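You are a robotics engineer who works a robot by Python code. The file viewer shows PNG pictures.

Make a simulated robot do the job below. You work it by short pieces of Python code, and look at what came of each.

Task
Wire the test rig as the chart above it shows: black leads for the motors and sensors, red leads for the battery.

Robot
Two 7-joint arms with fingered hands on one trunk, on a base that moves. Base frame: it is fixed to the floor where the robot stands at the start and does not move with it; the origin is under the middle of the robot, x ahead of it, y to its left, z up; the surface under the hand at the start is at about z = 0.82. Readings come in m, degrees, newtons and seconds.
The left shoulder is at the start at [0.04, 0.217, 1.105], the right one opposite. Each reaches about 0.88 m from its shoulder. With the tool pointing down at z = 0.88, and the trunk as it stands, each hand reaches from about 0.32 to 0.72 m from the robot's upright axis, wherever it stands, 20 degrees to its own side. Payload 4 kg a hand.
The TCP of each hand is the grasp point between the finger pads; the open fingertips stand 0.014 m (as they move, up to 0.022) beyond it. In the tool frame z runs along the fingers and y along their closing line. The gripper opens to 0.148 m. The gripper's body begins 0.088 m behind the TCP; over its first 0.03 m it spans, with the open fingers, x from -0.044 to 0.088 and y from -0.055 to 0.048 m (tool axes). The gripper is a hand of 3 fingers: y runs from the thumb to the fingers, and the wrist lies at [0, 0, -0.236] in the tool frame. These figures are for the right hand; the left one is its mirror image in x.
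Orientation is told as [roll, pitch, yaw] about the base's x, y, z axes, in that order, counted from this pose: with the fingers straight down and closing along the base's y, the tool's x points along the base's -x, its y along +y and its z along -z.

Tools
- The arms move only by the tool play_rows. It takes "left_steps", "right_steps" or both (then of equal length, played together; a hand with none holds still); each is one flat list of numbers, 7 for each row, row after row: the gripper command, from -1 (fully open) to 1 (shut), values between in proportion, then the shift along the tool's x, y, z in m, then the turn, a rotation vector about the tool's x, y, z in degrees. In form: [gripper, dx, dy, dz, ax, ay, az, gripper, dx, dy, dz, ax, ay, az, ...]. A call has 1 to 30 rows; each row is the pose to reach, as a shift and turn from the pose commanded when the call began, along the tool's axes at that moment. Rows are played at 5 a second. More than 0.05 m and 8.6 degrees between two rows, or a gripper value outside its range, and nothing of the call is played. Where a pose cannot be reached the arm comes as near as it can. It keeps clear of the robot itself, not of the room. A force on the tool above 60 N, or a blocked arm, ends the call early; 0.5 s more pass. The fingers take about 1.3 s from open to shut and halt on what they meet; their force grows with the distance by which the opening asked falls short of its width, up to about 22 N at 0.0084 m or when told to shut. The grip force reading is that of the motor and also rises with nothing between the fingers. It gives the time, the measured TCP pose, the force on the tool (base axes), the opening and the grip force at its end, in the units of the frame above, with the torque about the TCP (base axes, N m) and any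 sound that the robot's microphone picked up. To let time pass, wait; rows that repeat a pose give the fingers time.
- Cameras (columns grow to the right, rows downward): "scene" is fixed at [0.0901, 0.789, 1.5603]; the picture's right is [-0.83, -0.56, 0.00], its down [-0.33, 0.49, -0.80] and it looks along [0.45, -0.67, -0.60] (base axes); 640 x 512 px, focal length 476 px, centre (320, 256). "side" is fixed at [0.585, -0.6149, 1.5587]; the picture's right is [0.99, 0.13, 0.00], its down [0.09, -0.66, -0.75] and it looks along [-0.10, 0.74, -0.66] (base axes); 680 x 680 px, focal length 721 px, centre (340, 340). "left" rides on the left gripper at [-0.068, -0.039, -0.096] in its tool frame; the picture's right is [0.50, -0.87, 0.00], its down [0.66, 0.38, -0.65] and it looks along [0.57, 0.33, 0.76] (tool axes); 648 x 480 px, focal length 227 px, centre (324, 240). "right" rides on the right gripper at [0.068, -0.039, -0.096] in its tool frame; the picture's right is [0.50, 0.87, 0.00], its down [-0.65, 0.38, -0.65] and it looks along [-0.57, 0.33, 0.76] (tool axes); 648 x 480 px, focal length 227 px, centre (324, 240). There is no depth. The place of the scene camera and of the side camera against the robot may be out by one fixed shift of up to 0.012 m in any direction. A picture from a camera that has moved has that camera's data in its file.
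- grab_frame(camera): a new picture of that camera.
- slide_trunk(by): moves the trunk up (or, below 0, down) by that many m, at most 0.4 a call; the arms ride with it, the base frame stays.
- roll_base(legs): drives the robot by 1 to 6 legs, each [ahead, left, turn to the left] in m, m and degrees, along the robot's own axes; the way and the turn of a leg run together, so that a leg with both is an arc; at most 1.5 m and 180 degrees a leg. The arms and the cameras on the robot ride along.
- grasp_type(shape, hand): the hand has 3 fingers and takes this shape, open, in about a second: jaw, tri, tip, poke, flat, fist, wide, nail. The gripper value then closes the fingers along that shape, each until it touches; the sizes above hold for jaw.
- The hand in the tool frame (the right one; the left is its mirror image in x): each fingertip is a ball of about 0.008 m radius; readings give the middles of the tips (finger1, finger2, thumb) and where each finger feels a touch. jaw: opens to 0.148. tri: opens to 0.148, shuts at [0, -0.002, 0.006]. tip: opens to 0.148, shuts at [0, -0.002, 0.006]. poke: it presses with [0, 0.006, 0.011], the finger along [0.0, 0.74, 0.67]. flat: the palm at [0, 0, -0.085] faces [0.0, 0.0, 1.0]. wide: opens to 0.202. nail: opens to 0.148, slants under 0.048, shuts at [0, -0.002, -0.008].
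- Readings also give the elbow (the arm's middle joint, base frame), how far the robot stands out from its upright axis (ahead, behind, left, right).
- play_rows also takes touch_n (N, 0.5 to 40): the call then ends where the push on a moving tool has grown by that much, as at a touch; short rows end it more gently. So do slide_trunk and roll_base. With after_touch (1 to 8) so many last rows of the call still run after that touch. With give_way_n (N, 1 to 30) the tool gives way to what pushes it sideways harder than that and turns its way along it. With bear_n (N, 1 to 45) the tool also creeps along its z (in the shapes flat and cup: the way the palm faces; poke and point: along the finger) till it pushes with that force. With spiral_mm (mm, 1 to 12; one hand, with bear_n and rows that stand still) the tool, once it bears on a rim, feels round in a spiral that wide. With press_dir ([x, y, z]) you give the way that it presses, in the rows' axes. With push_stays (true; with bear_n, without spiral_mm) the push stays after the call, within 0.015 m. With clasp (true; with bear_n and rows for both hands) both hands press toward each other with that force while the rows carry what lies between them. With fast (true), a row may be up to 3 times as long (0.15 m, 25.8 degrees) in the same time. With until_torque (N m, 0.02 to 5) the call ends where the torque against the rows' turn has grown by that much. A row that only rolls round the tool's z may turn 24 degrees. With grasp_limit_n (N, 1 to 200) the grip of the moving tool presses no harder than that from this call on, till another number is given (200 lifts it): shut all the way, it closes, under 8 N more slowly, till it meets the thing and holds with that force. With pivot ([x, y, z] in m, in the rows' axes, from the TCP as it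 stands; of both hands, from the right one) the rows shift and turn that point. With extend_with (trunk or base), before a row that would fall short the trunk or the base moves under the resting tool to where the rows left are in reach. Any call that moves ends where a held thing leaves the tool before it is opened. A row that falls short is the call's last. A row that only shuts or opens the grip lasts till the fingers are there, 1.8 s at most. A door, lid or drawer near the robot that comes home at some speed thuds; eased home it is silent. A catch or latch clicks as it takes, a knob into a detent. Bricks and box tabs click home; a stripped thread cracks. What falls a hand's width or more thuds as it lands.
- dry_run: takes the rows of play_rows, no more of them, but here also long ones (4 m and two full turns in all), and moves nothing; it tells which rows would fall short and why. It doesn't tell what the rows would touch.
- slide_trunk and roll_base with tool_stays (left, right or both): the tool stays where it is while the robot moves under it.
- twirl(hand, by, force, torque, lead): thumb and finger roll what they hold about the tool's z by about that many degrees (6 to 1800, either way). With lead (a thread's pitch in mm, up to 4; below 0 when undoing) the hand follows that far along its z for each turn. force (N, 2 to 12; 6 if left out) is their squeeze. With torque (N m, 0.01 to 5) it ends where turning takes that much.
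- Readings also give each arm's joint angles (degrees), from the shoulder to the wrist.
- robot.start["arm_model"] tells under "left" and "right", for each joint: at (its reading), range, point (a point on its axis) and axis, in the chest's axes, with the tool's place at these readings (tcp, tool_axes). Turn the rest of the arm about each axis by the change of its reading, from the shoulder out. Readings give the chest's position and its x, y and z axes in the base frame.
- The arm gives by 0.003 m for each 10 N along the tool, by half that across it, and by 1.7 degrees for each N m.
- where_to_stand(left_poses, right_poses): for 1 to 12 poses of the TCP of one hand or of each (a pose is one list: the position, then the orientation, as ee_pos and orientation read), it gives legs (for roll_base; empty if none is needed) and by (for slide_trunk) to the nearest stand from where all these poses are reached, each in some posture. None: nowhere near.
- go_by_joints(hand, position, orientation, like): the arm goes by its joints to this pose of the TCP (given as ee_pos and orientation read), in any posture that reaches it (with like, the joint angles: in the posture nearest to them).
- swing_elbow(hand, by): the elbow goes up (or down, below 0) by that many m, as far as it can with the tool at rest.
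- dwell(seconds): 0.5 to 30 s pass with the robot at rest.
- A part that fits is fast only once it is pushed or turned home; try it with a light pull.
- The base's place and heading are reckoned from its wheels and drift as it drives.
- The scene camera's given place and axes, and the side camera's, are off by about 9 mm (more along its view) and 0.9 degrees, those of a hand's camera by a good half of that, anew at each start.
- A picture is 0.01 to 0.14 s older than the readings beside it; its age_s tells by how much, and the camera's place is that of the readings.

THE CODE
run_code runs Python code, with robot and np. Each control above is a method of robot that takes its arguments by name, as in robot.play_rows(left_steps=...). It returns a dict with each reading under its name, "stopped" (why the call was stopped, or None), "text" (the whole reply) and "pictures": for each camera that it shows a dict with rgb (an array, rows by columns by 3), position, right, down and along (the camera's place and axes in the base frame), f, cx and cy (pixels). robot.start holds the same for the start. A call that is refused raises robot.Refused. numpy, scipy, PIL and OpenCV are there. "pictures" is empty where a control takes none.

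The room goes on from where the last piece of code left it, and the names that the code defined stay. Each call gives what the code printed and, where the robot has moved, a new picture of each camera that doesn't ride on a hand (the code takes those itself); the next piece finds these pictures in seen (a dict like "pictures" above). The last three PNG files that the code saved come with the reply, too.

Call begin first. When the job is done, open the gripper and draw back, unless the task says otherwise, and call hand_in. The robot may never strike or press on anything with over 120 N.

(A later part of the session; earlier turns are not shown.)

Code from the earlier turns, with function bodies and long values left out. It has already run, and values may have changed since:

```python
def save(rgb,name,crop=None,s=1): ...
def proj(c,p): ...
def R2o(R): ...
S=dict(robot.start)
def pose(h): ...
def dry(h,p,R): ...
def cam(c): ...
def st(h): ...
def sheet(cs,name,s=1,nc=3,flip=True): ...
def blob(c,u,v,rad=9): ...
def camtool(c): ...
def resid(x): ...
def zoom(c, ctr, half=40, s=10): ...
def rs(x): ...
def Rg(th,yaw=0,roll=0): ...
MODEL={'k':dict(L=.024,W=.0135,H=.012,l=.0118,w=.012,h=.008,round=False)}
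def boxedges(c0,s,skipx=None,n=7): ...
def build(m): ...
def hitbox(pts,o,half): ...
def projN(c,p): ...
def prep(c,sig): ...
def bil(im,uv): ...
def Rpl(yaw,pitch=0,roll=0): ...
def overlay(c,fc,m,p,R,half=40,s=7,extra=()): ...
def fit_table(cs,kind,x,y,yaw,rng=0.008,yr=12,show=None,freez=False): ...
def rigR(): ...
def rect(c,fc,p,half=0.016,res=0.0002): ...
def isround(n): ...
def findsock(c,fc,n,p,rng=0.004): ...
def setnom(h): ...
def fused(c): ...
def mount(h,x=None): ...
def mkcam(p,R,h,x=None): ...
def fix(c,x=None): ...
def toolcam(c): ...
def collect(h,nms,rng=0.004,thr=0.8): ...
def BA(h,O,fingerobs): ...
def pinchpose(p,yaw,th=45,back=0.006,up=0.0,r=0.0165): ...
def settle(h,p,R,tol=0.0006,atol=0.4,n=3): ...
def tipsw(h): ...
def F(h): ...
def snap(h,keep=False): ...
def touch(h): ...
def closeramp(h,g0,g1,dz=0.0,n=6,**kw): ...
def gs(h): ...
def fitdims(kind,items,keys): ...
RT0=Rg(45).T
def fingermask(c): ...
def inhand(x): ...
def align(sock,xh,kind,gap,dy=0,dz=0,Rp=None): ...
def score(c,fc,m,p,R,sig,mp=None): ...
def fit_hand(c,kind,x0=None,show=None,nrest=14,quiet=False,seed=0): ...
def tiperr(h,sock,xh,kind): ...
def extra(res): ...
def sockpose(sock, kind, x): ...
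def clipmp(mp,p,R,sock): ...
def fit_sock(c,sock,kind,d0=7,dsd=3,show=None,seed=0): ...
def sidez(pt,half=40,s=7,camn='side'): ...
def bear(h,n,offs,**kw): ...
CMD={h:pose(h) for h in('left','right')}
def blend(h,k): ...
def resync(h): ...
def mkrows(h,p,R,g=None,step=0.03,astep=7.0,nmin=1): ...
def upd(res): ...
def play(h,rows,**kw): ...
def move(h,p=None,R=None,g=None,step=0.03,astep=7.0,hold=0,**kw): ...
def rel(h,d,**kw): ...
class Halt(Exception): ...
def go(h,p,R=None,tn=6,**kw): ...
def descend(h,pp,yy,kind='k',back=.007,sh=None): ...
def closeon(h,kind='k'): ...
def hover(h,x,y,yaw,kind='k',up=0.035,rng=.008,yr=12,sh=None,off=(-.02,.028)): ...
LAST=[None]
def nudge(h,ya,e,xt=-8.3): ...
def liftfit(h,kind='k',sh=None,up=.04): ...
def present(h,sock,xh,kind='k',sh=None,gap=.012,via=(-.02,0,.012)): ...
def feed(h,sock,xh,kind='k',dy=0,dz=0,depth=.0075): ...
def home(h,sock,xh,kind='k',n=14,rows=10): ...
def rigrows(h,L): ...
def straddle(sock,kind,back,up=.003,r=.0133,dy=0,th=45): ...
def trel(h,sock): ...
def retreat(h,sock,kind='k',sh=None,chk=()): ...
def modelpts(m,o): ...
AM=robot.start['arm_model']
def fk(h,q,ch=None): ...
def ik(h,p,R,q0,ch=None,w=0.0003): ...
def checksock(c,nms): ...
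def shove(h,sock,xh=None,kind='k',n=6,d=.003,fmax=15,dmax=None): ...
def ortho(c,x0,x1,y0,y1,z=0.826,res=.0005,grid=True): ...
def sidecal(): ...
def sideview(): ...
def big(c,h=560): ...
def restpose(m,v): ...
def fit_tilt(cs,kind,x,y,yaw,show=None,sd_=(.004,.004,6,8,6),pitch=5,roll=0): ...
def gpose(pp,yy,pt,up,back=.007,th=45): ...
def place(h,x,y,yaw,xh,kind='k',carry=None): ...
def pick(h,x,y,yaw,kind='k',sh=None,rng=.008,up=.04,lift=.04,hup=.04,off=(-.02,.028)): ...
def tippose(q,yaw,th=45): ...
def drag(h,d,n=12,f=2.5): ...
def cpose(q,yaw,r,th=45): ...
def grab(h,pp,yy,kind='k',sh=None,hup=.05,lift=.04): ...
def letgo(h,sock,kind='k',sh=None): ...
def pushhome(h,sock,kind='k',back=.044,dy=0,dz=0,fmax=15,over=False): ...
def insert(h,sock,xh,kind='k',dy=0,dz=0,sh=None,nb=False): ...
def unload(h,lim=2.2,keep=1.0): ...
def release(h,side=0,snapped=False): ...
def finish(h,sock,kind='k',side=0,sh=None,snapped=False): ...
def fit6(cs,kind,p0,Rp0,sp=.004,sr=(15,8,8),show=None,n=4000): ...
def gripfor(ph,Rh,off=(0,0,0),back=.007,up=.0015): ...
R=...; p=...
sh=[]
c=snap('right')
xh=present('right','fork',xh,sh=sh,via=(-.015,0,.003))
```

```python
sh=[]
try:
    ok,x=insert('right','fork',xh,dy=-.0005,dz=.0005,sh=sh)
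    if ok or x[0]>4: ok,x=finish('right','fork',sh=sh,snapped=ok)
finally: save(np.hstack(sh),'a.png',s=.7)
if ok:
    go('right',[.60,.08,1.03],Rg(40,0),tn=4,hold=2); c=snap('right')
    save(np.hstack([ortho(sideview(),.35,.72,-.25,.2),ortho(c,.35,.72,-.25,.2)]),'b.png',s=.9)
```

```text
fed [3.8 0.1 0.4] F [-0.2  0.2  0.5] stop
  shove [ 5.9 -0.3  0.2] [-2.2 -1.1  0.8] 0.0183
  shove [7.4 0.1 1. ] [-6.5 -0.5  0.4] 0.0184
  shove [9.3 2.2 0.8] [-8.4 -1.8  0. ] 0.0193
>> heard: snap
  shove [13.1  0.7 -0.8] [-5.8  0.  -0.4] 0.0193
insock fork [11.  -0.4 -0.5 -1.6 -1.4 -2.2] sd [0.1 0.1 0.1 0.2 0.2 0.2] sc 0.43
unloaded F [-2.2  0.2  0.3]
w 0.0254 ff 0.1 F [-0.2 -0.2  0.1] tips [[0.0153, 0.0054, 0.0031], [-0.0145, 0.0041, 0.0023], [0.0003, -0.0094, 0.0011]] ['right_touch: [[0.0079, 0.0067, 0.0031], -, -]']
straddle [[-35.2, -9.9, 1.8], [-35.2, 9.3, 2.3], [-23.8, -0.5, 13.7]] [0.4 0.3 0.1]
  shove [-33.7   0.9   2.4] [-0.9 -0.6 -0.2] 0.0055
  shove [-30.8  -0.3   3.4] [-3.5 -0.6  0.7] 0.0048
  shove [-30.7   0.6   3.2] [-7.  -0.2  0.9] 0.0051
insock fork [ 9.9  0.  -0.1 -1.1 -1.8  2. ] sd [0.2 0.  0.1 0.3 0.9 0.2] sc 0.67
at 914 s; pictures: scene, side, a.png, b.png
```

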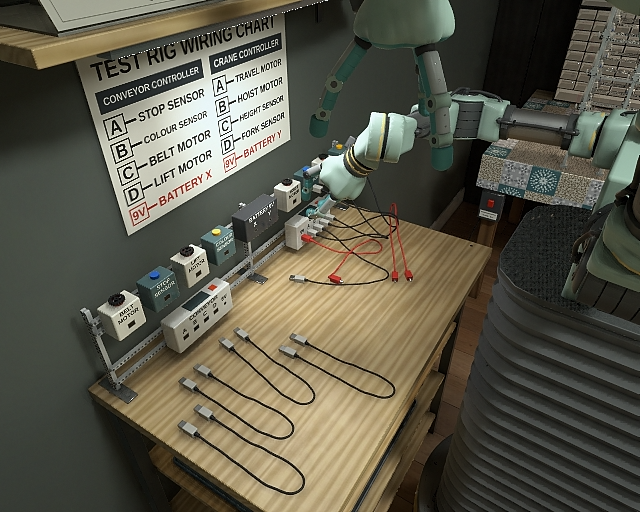

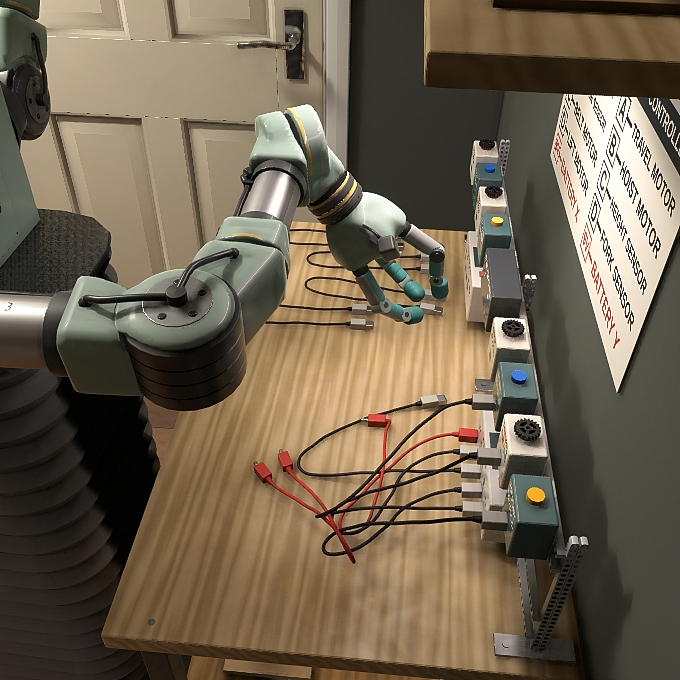

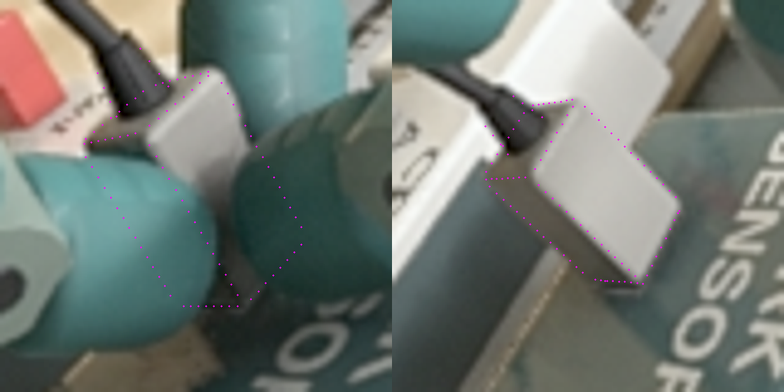

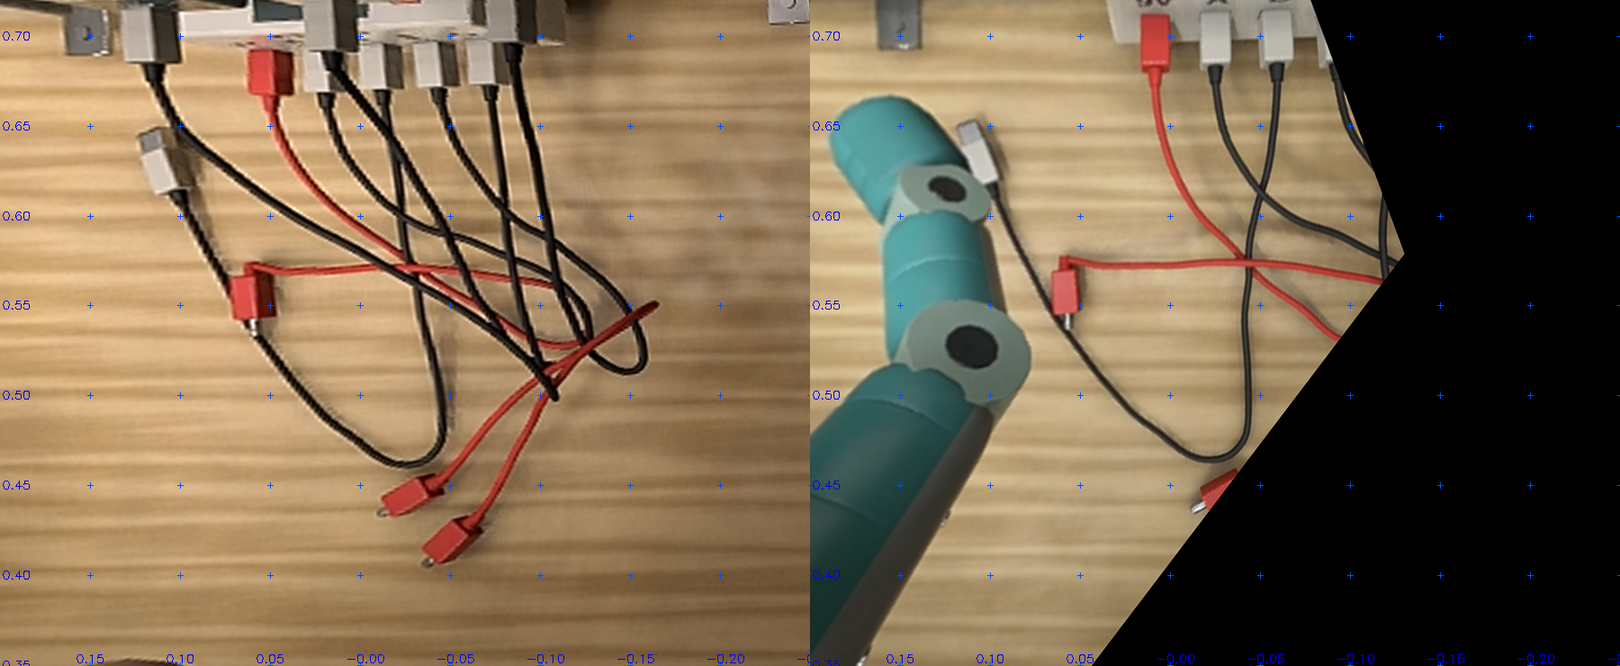

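```python
sh=[]
go('right',[.63,-.02,1.03],Rg(45,0),tn=4)
pushhome('right','fork',back=.040,over=True,fmax=12); retreat('right','fork',sh=sh)
go('right',[.60,.10,1.03],Rg(45,10),tn=4)
p,R=pinchpose([.575,.115,0],15,up=.05); go('right',p,R,hold=2,tn=4); c=snap('right')
sh.append(zoom(c,proj(fix(c),[.558,.058,.826]),56,5)[0]); sh.append(big(c)); save(np.hstack(sh),'a.png',s=.9)
```

```text
straddle [[-37.0, -10.4, 2.7], [-36.5, 8.1, 3.2], [-25.9, -0.6, 14.7]] [0.5 0.6 0.5]
  shove [-35.    0.3   2.8] [0.7 0.3 0.6] 0.0061
  shove [-31.6  -1.1   2.6] [-0.6 -1.3  0.5] 0.0061
  shove [-31.7   1.    2.5] [-4.3 -1.7  0.5] 0.0061
  shove [-29.9   1.1   4.2] [-7.8 -0.9  0.2] 0.0064
  shove [-28.8   0.6   2.6] [-12.3  -3.6   1. ] 0.006
insock fork [12.  -0.5  0.2 -0.7  1.1  1.8] sd [0.  0.1 0.1 0.3 0.4 0.3] sc 0.69
at 949 s; pictures: scene, side, a.png
```

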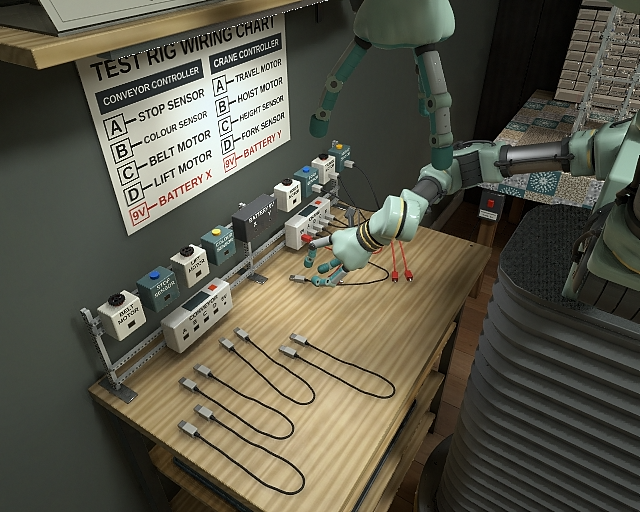

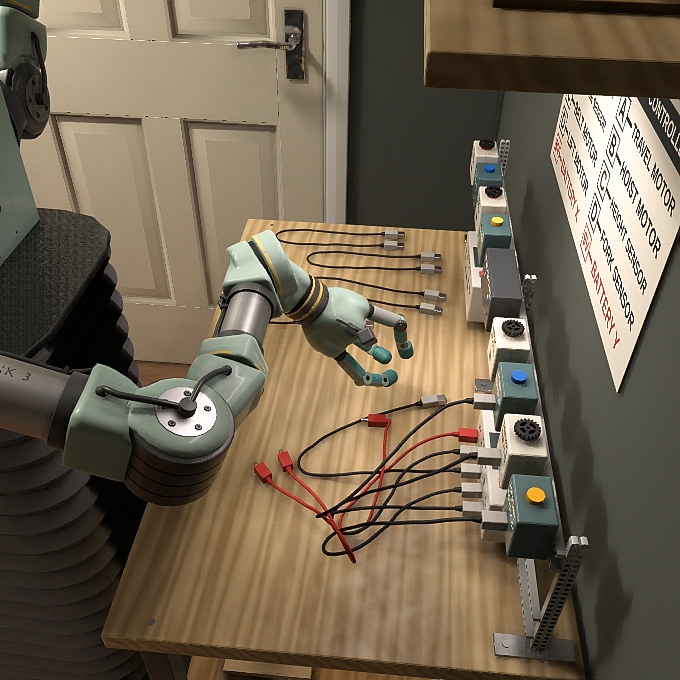

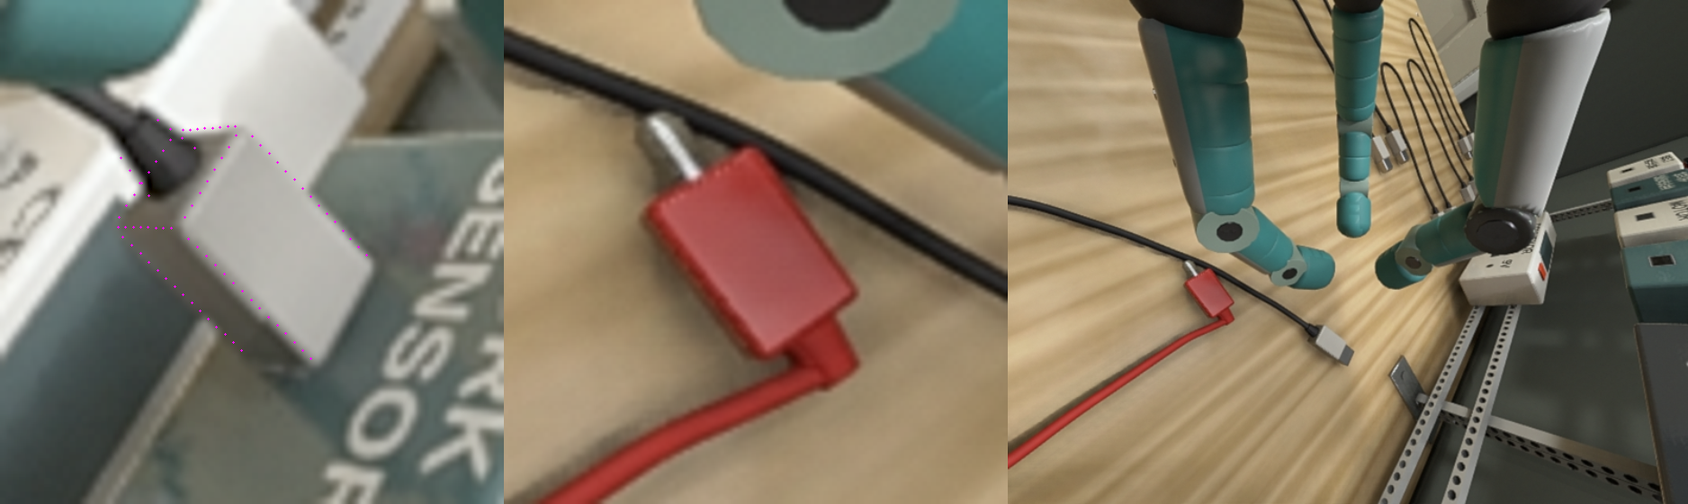

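```python
sh=[]
try:
    pp,yy=fit_table([c],'k',.628,.108,22,rng=.008)
    xh=pick('right',pp[0],pp[1],yy,sh=sh,lift=.05,off=(-.025,.025))
    go('right',[.59,.12,.97],Rg(48,15),tn=4); go('right',[.58,.11,1.08],Rg(50,5),tn=4); go('right',[.60,.035,1.05],Rg(50,2),tn=4)
    c=snap('right'); xh=fit_hand(c,'k',xh)
    xh=present('right','hoist',xh,sh=sh,via=(-.015,0,.005)); gs('right')
finally: save(np.hstack(sh),'a.png',s=.65)
```

```text
plug [0.6293 0.1039 0.826 ] yaw 21.2 score 0.70
plug [0.6298 0.1046 0.826 ] yaw 21.3 score 0.69
plug [0.6293 0.1048 0.826 ] yaw 20.1 score 0.58
finger z [0.0088 0.0088] mid rel plug [-6.9  0.5  2.8] F [0.1 0.4 1.8] ['right_touch: [[0.0142, 0.014, 0.0158], [-0.0142, 0.015, 0.015], -]']
w 0.0195 ff 22.0 F [-0.2 -0.3 -0.5] tips [[0.0127, 0.0017, 0.0018], [-0.0127, 0.0024, 0.0018], [-0.0005, -0.0051, -0.0015]] ['right_touch: [[0.0071, 0.0019, 0.0027], [-0.0067, 0.0026, 0.0016], [-0.0007, -0.0014, 0.0042]]']
inhand [  7.5   0.5 -10.4  -0.6   5.4  -0.3] sd [0.4 0.2 0.3 0.4 1.2 0.9] sc 0.49 pin [ 0.2  0.6 -3.7]
inhand [  7.1   0.3 -10.1   2.2   4.8  -0.5] sd [0.2 0.1 0.2 0.8 1.  0.5] sc 0.43 pin [ 0.3  0.4 -3. ]
inhand [  8.    0.4 -10.    1.1   8.3   0.6] sd [0.2 0.2 0.2 0.2 0.6 0.3] sc 0.39 pin [-0.   0.4 -3.1]
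sock seen [ 0.  -0.8  1. ] 0.99 tip [-11.9   0.6  -0.9] q [81.2, 8.9, -84.3, 93.6, 65.8, -106.5, -66.7]
w 0.0182 ff 21.9 F [-0.6  0.   0.3] tips [[0.0111, 0.0033, 0.0023], [-0.0119, 0.0012, 0.0021], [-0.0002, -0.0052, 0.0002]] ['right_touch: [[0.0072, 0.0023, 0.0015], [-0.0075, 0.0017, 0.0027], [0.0, -0.0005, 0.0027]]']
at 981 s; pictures: scene, side, a.png
```

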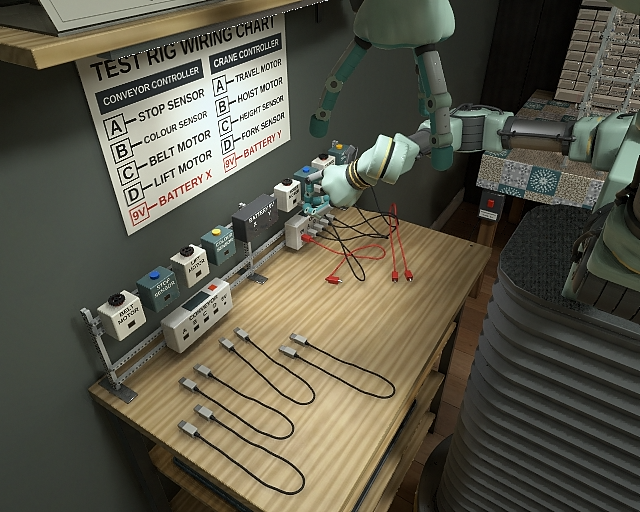

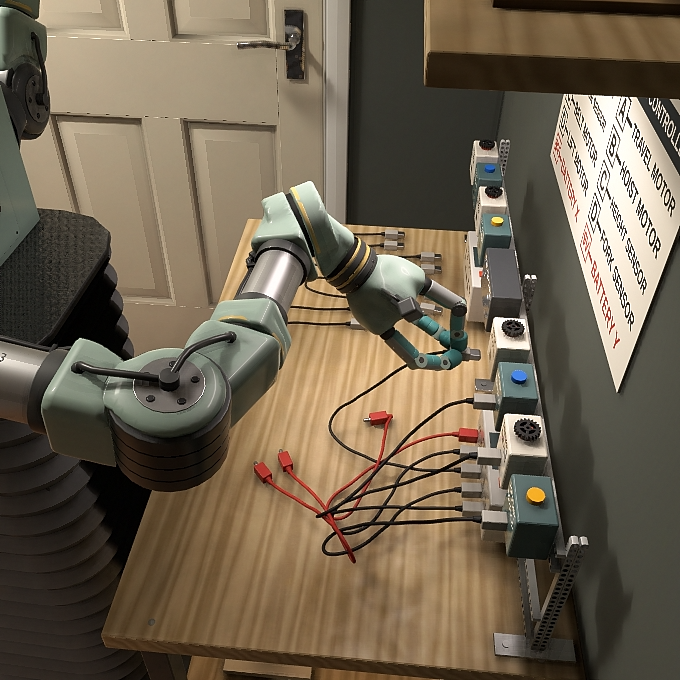

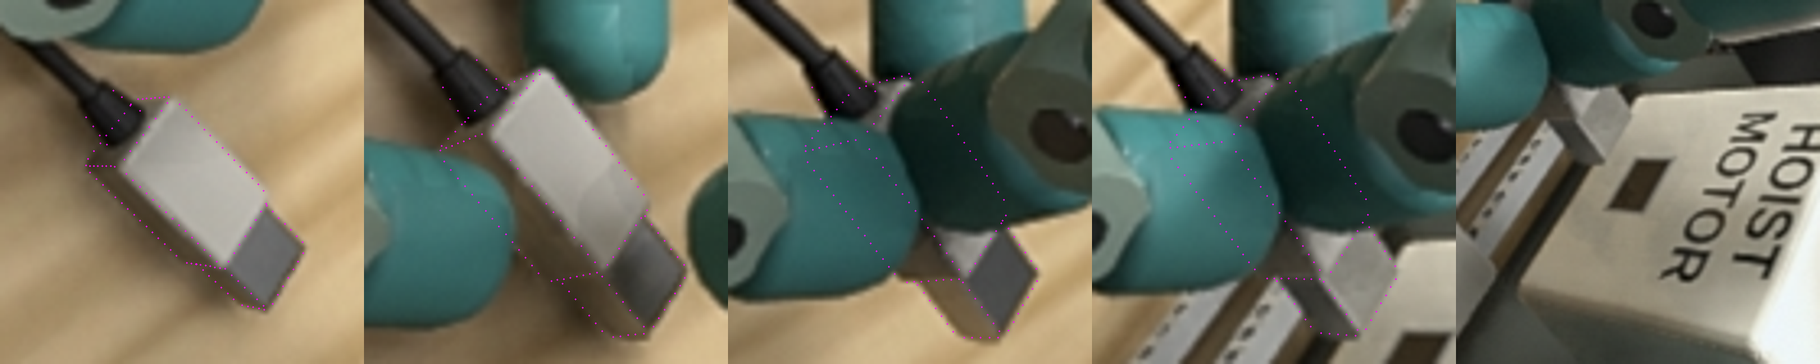

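```python
ok,x=insert('right','hoist',xh,dy=-.0006,dz=.0007,sh=sh)
print(ok,x)
```

```text
fed [4.1 0.4 0. ] F [-4.1  1.  -1.2] free
  shove [ 6.7 -0.8  1.1] [-3.6 -0.4  0.3] 0.0193
  shove [ 9.5 -0.4  0.4] [-6.4 -1.7 -0.2] 0.0185
  shove [11.4  0.4 -0. ] [-7.2 -0.5  0.1] 0.0177
>> heard: snap
  shove [14.1  1.2  0.5] [-8.3 -1.1  0.6] 0.0187
insock hoist [12.  -0.2  0.6 -2.1 -3.5 -5.5] sd [0.  0.1 0.1 0.1 0.3 0.2] sc 0.35
True [12.0237 -0.2339  0.6262 -2.1324 -3.5422 -5.4561]
at 989 s; pictures: scene, side
```

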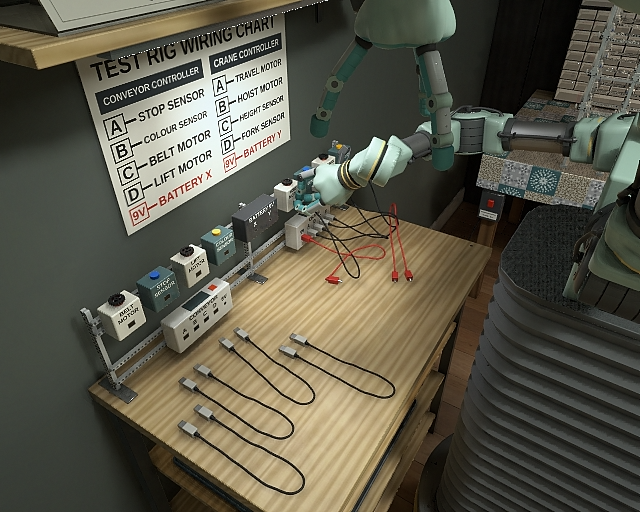

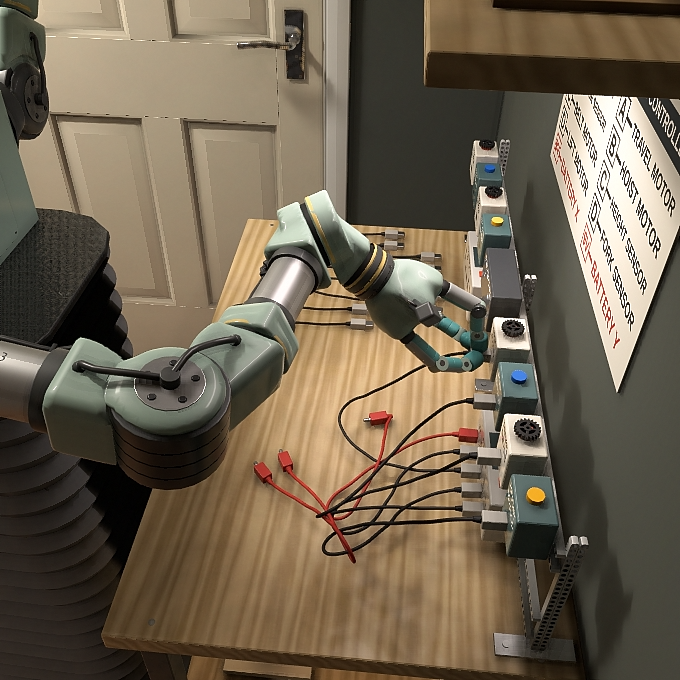

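```python
r=finish('right','hoist',sh=sh,snapped=ok)
print(r)
import inspect
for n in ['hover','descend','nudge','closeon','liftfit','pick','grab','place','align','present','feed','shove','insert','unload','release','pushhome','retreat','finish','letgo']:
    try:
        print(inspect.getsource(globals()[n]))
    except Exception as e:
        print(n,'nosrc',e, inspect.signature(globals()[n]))
```

```text
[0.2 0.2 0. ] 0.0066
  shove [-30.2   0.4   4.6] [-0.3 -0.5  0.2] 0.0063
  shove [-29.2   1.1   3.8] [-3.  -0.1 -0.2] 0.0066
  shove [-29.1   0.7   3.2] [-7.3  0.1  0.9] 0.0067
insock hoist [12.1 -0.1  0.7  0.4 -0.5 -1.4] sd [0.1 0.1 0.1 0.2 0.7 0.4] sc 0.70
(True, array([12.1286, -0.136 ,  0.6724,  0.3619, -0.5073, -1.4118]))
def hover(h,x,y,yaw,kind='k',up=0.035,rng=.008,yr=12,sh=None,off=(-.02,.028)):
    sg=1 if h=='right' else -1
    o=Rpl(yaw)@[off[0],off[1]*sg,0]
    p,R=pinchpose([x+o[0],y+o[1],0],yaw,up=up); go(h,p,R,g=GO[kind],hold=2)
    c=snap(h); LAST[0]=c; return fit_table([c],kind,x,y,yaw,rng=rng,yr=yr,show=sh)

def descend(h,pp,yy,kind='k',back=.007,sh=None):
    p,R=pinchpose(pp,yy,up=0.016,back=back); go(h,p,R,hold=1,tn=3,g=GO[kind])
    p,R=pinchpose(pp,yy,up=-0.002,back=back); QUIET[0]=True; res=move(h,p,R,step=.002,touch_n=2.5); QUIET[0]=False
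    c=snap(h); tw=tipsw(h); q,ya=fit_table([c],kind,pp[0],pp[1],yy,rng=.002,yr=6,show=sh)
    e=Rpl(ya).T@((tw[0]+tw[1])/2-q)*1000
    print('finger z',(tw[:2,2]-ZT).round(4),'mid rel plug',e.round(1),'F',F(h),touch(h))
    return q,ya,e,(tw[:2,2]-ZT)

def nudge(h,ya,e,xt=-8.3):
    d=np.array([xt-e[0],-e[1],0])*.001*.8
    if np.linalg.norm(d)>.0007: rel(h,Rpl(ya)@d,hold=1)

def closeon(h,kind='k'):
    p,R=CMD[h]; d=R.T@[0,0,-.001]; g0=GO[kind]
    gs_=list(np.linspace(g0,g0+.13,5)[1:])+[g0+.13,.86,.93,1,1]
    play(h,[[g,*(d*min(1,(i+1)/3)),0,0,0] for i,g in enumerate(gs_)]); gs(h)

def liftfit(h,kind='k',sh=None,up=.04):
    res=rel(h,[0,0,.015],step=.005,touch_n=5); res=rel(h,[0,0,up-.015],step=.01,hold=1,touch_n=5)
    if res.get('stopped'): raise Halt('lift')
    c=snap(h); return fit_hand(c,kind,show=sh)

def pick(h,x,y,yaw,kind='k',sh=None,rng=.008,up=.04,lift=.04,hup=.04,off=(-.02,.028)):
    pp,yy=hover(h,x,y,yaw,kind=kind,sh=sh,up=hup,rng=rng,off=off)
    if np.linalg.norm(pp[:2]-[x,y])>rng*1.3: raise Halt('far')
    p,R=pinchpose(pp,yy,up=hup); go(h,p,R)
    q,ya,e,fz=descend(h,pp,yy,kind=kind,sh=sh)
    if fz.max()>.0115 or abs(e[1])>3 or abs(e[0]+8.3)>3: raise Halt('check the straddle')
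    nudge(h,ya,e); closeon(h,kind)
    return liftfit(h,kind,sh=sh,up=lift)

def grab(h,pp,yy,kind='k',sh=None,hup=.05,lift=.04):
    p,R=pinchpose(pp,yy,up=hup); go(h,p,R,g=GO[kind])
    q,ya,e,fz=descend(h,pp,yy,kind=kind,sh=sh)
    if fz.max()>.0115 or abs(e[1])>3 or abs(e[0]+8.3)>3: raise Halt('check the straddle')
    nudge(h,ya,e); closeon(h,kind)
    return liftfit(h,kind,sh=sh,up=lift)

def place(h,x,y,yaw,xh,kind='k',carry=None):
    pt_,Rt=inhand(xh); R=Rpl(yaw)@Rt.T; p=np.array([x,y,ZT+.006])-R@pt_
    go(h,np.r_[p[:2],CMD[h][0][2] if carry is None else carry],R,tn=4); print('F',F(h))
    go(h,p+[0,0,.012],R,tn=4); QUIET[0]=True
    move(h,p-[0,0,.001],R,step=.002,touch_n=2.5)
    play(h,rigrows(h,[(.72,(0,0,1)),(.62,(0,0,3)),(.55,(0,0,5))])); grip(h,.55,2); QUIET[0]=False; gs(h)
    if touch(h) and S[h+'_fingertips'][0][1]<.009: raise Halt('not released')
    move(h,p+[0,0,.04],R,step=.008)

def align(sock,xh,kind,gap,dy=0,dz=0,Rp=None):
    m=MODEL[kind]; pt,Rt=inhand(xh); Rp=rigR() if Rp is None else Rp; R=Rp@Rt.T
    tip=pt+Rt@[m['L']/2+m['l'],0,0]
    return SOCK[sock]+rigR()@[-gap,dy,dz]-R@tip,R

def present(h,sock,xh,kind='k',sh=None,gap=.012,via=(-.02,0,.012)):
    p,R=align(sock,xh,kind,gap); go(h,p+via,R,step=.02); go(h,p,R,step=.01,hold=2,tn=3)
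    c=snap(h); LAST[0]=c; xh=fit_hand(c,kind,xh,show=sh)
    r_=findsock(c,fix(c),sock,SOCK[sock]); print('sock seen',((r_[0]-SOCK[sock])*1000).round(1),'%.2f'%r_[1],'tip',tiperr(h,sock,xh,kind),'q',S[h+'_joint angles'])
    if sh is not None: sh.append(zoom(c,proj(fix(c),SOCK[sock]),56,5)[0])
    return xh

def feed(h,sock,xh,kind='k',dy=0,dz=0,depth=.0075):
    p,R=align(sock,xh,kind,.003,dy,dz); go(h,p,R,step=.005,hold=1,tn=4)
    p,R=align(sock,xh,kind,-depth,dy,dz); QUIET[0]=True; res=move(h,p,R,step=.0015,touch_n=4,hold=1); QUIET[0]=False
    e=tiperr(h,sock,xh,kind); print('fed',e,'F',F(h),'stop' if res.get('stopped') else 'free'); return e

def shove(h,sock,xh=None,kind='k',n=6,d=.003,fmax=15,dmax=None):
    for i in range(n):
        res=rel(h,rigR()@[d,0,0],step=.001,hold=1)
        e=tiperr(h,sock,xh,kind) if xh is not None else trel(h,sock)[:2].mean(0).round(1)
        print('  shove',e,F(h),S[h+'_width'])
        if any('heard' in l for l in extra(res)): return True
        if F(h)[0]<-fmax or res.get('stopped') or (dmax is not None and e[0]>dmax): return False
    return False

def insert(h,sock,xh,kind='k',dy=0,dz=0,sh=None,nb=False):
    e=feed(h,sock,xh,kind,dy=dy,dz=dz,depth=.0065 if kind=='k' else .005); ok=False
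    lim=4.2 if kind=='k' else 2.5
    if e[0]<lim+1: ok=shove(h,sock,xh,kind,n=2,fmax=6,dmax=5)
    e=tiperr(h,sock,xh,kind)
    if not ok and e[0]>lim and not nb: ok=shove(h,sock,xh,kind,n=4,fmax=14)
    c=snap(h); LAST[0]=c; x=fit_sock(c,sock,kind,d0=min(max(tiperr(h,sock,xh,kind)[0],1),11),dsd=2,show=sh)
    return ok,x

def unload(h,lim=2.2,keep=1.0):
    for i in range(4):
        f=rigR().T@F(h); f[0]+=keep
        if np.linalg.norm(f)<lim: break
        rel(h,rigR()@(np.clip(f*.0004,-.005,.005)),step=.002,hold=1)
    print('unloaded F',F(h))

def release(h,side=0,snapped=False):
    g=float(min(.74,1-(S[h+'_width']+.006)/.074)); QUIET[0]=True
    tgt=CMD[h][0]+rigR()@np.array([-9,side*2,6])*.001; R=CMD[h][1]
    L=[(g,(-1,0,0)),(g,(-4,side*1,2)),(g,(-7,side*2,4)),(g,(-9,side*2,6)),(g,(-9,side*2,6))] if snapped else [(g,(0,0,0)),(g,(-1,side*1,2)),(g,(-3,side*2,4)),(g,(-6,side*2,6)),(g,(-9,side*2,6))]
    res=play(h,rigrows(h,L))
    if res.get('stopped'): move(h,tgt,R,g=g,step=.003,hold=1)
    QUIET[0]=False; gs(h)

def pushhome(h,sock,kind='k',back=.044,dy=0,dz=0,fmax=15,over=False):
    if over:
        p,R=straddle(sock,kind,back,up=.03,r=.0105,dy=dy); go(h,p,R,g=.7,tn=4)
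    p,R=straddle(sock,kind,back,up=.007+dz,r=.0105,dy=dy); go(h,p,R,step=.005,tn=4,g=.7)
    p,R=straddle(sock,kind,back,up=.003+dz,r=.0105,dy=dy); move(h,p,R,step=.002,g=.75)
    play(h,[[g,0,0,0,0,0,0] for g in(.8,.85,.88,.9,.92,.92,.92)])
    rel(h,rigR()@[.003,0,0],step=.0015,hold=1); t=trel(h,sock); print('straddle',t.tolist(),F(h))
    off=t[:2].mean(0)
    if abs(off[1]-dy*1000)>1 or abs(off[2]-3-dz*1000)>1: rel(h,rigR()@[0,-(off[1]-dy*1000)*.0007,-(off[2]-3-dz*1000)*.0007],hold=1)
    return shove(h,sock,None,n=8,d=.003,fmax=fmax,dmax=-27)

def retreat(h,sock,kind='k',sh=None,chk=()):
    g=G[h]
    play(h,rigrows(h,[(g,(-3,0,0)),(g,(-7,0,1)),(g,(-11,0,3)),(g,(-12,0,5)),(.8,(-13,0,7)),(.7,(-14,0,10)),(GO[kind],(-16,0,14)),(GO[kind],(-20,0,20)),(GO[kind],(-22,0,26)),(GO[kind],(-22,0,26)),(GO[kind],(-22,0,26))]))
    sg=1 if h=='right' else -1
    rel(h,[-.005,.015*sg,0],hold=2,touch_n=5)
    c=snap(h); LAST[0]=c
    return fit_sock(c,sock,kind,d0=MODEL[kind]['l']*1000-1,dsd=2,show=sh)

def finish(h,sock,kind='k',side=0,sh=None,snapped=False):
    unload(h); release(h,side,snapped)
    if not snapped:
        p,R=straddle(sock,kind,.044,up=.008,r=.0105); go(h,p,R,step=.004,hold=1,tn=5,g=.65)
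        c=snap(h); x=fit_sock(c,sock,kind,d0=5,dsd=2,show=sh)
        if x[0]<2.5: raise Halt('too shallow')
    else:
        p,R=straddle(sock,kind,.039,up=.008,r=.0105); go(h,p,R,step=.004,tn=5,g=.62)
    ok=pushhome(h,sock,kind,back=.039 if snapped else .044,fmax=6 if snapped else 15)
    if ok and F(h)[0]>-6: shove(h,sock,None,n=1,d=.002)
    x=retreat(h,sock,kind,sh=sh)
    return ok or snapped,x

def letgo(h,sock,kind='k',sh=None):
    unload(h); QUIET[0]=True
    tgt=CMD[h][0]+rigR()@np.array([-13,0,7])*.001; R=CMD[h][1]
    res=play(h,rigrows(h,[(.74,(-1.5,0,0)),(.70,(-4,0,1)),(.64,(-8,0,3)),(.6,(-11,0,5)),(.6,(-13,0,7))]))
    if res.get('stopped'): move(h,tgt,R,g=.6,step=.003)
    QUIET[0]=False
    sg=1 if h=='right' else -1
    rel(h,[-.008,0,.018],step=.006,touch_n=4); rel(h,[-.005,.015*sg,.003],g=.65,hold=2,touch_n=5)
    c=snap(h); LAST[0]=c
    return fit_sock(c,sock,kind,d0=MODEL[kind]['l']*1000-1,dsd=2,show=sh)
at 1009 s; pictures: scene, side
```

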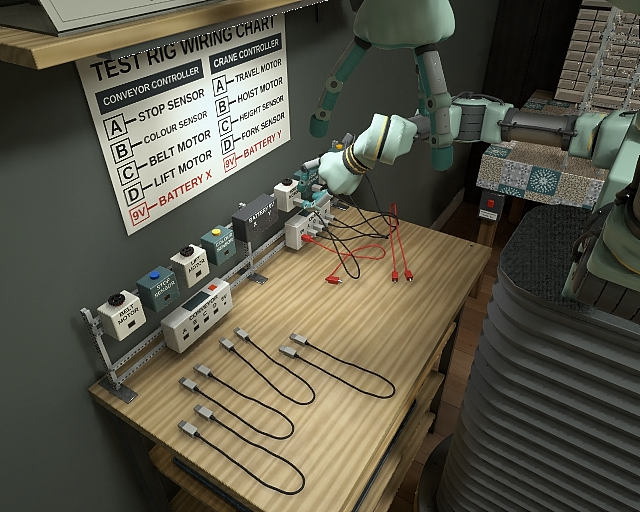

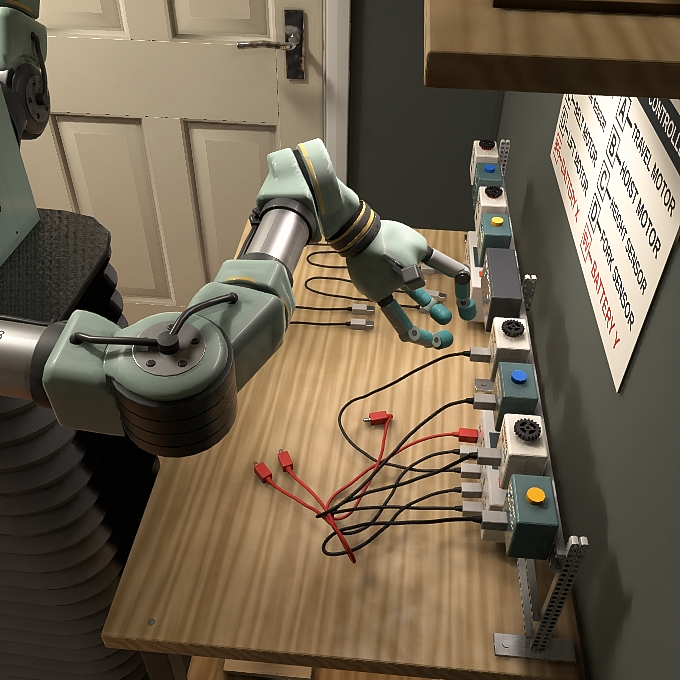

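```python
print({k:{a:b for a,b in v.items() if np.isscalar(b)} for k,v in MODEL.items()}); print(RT0)
st('right'); st('left')
go('right',CMD['right'][0]+[-.06,.02,.03],step=.015)
go('right',np.array([.50,.11,1.0]),Rg(45,0),hold=2)
c=snap('right'); LAST[0]=c
save(np.hstack([big(c,600),ortho(c,.40,.70,-.15,.25,res=.0005)]),'a.png')
save(ortho(sideview(),.35,.72,-.25,.58,res=.0006),'b.png')
st('right')
```

```text
{'k': {'L': 0.0234, 'W': 0.013, 'H': 0.012, 'l': 0.0116, 'w': 0.0116, 'h': 0.0085, 'round': False, 'nb': 124, 'rb': 0.0035}, 'r': {'L': 0.0236, 'W': 0.0132, 'H': 0.012, 'l': 0.0098, 'w': 0.0045, 'h': 0.0045, 'rb': 0.0035, 'round': True, 'nb': 124}}
[[ 0.     -1.      0.    ]
 [-0.7071  0.     -0.7071]
 [ 0.7071  0.     -0.7071]]
right p [np.float64(0.6358118534879528), np.float64(0.048523577746472035), np.float64(1.0233090384217678)] o [np.float64(-44.91706013184877), np.float64(-0.041989047234582653), np.float64(92.20087233316801)] F [0.7, 0.3, 0.1] w 0.0267 ff 0.0 q [85.3, 6.8, -81.8, 91.3, 75.9, -108.8, -66.4] el [0.4071, -0.23, 1.1594]
left p [0.3129, 0.3279, 1.3418] o [0.0, 0.0, 0.0] F [-0.2, -0.2, -0.4] w 0.148 ff 0.1 q [2.7, 146.9, 22.4, 92.8, -75.5, 127.8, -114.9] el [0.0511, 0.4061, 1.4953]
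right p [np.float64(0.49888258116685885), np.float64(0.11058601419005118), np.float64(0.9989259412007173)] o [np.float64(-45.280866564810324), np.float64(-0.0844052114294673), np.float64(89.70245379922609)] F [-0.2, -0.3, -0.9] w 0.0267 ff 0.0 q [90.9, -4.4, -94.0, 107.4, 92.9, -128.3, -25.3] el [0.4028, -0.159, 1.1872]
at 1017 s; pictures: scene, side, a.png, b.png
```

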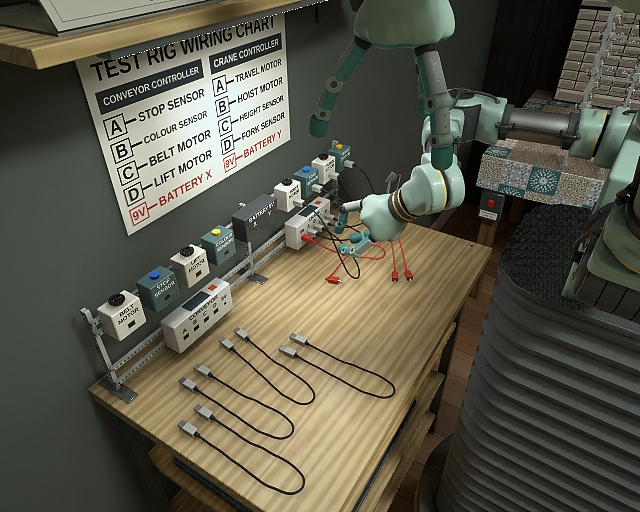

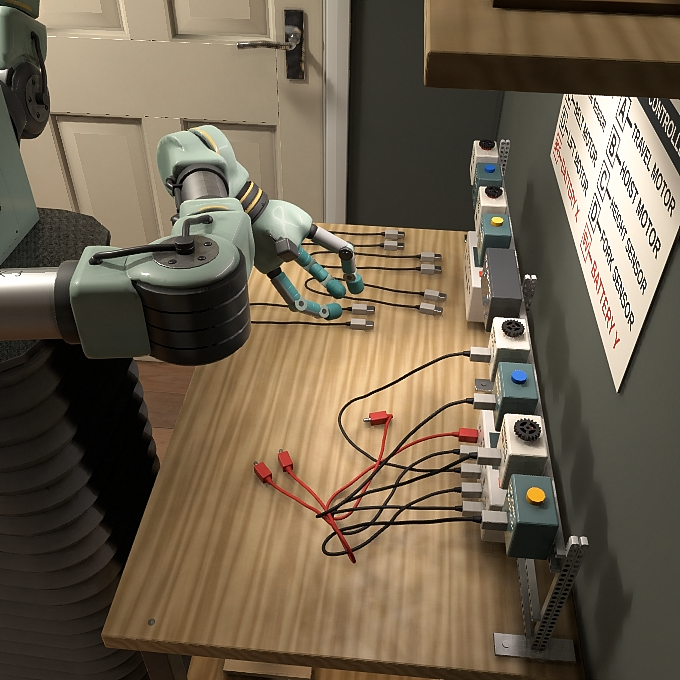

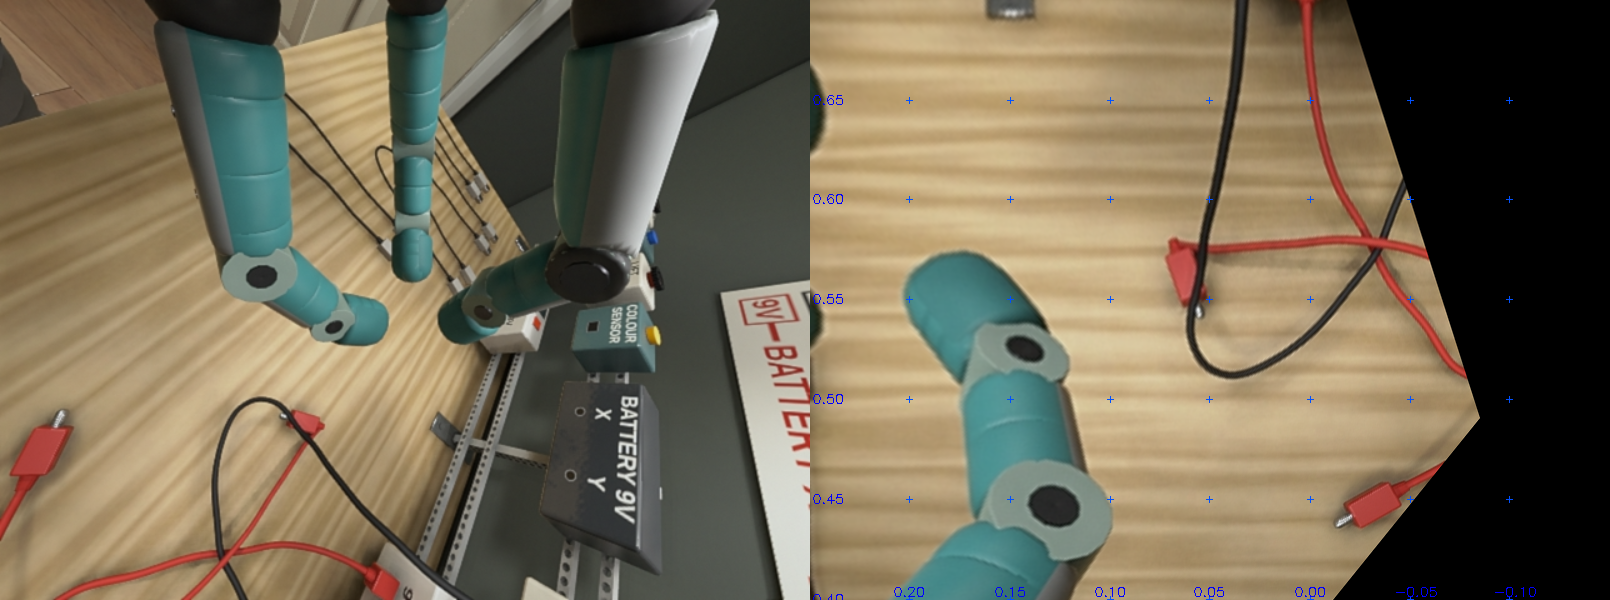

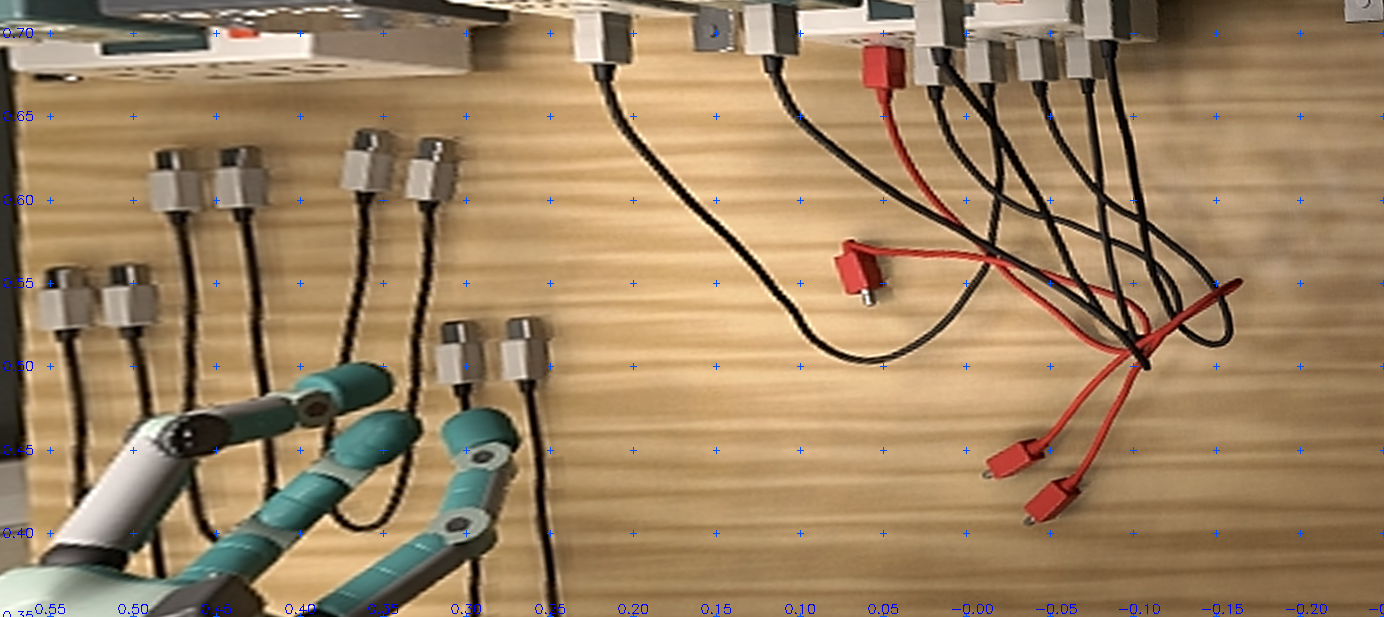

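```python
sh=[]
pp,yy=fit_table([c],'r',.562,.062,197,rng=.008,yr=15,show=sh)
save(np.hstack(sh),'a.png')
print(AM['right']['range'],S['chest position'])
q=np.array(S['right_joint angles'])
for y0 in(-75,105):
    q1=q.copy()
    for p_,R_ in [((.54,.15,.92),Rg(25,y0/2)),((.55,.14,.88),Rg(0,y0)),((.56,.062,.835),Rg(0,y0)),((.55,.12,.85),Rg(0,y0-50)),((.55,.16,.85),Rg(0,y0-100)),((.55,.18,.835),Rg(0,y0-150))]:
        q1,e,mg,el=ik('right',np.array(p_),R_,q1); print(y0,p_,q1.round(0),'%.4f'%e,round(mg),el.round(2))
```

```text
plug [0.5609 0.0619 0.826 ] yaw 201.6 score 0.68
[[-66.0, 170.0], [-23.0, 147.0], [-147.0, 147.0], [2.0, 144.0], [-164.0, 164.0], [-164.0, 164.0], [-172.0, 172.0]] [0.0037, 0.0019, 1.1827]
-75 (0.54, 0.15, 0.92) [  83.  -22.  -90.   54.  102. -122.  -26.] 0.0001 1 [ 0.37 -0.05  1.14]
-75 (0.55, 0.14, 0.88) [  82.  -17.  -89.   40.  115. -105.  -14.] 0.0001 6 [ 0.38 -0.08  1.14]
-75 (0.56, 0.062, 0.835) [  78.   -4.  -90.   55.  111. -101.  -14.] 0.0000 19 [ 0.39 -0.16  1.11]
-75 (0.55, 0.12, 0.85) [  79.  -14.  -91.   45.  113. -101.   35.] 0.0001 9 [ 0.38 -0.1   1.12]
-75 (0.55, 0.16, 0.85) [  79.  -23.  -90.   30.  112. -100.   79.] 0.0024 0 [ 0.36 -0.05  1.12]
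-75 (0.55, 0.18, 0.835) [ 77. -23. -90.  32. 108. -96. 130.] 0.0134 0 [ 0.36 -0.05  1.11]
105 (0.54, 0.15, 0.92) [  82.    2.  -87.   82.   93.  -82. -127.] 0.0000 25 [ 0.4  -0.2   1.13]
105 (0.55, 0.14, 0.88) [  63.  -19.  -48.   57.   90. -141. -172.] 0.0284 0 [ 0.35 -0.08  1.05]
105 (0.56, 0.062, 0.835) [  55.  -12.  -41.   65.   90. -152. -172.] 0.0312 0 [ 0.34 -0.12  1.  ]
105 (0.55, 0.12, 0.85) [  76.  -14.  -82.   45.  106. -107. -143.] 0.0001 9 [ 0.38 -0.1   1.1 ]
105 (0.55, 0.16, 0.85) [  79.  -23.  -90.   30.  112. -100. -101.] 0.0023 0 [ 0.36 -0.05  1.12]
105 (0.55, 0.18, 0.835) [ 77. -23. -90.  32. 108. -96. -50.] 0.0133 0 [ 0.36 -0.05  1.11]
at 1017 s; pictures: a.png
```

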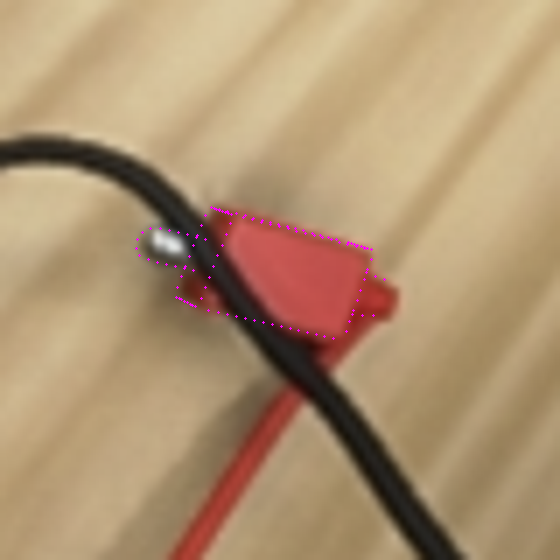

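```python
print(S['text'])
cl=cam('left'); cs=cam('scene')
save(cl['rgb'],'a.png',s=1.5); save(cs['rgb'],'b.png',crop=(200,150,640,512),s=3)
print(cl['position'],cl['right'],cl['down'],cl['along'])
```

```text
t: 1017.4
left_ee_pos: [0.313, 0.3277, 1.3419]
left_orientation: [0.0, 0.0, 0.0]
left_contact_force: [0.6, 0.0, -1.0]
left_mean force: [0.42, 0.28, 0.32]
left_torque: [0.0, 0.0, 0.02]
left_width: 0.148
left_finger_force: 0.1
left_shape: jaw
left_fingertips: [[-0.0711, 0.0404, 0.0057], [0.0708, 0.0408, 0.0061], [0.0001, -0.0819, 0.0059]]
left_joint angles: [2.6, 146.9, 22.5, 92.9, -75.4, 127.6, -114.6]
left_elbow: [0.0552, 0.4073, 1.4937]
right_ee_pos: [0.4997, 0.1102, 0.999]
right_orientation: [-45.3, -0.1, 89.7]
right_contact_force: [-0.2, -0.3, -0.9]
right_mean force: [-0.15, -0.1, -0.36]
right_torque: [-0.03, -0.01, -0.01]
right_width: 0.0267
right_finger_force: 0.0
right_shape: tip
right_fingertips: [[0.0179, 0.0104, 0.0059], [-0.018, 0.0112, 0.0066], [-0.0001, -0.0214, 0.006]]
right_joint angles: [90.9, -4.4, -94.0, 107.4, 92.9, -128.3, -25.3]
right_elbow: [0.4028, -0.159, 1.1872]
right joints allow a turn about the tool's z of: [190.0, -140.0]
trunk travel left (down, up): [-0.354, 0.151]
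robot x, y, heading: [-0.0046, 0.0028, 0.3]
stands out: [0.527, 0.276, 0.486, 0.276]
chest position: [0.0037, 0.0019, 1.1827]
chest axes: [[1.0, 0.0, -0.0034], [0.0, 1.0, -0.0018], [0.0034, 0.0018, 1.0]]
[0.3805 0.2894 1.4386] [-0.5002 -0.8659  0.0018] [-0.6538  0.379   0.6549] [-0.5678  0.3264 -0.7557]
at 1017 s; pictures: a.png, b.png
```

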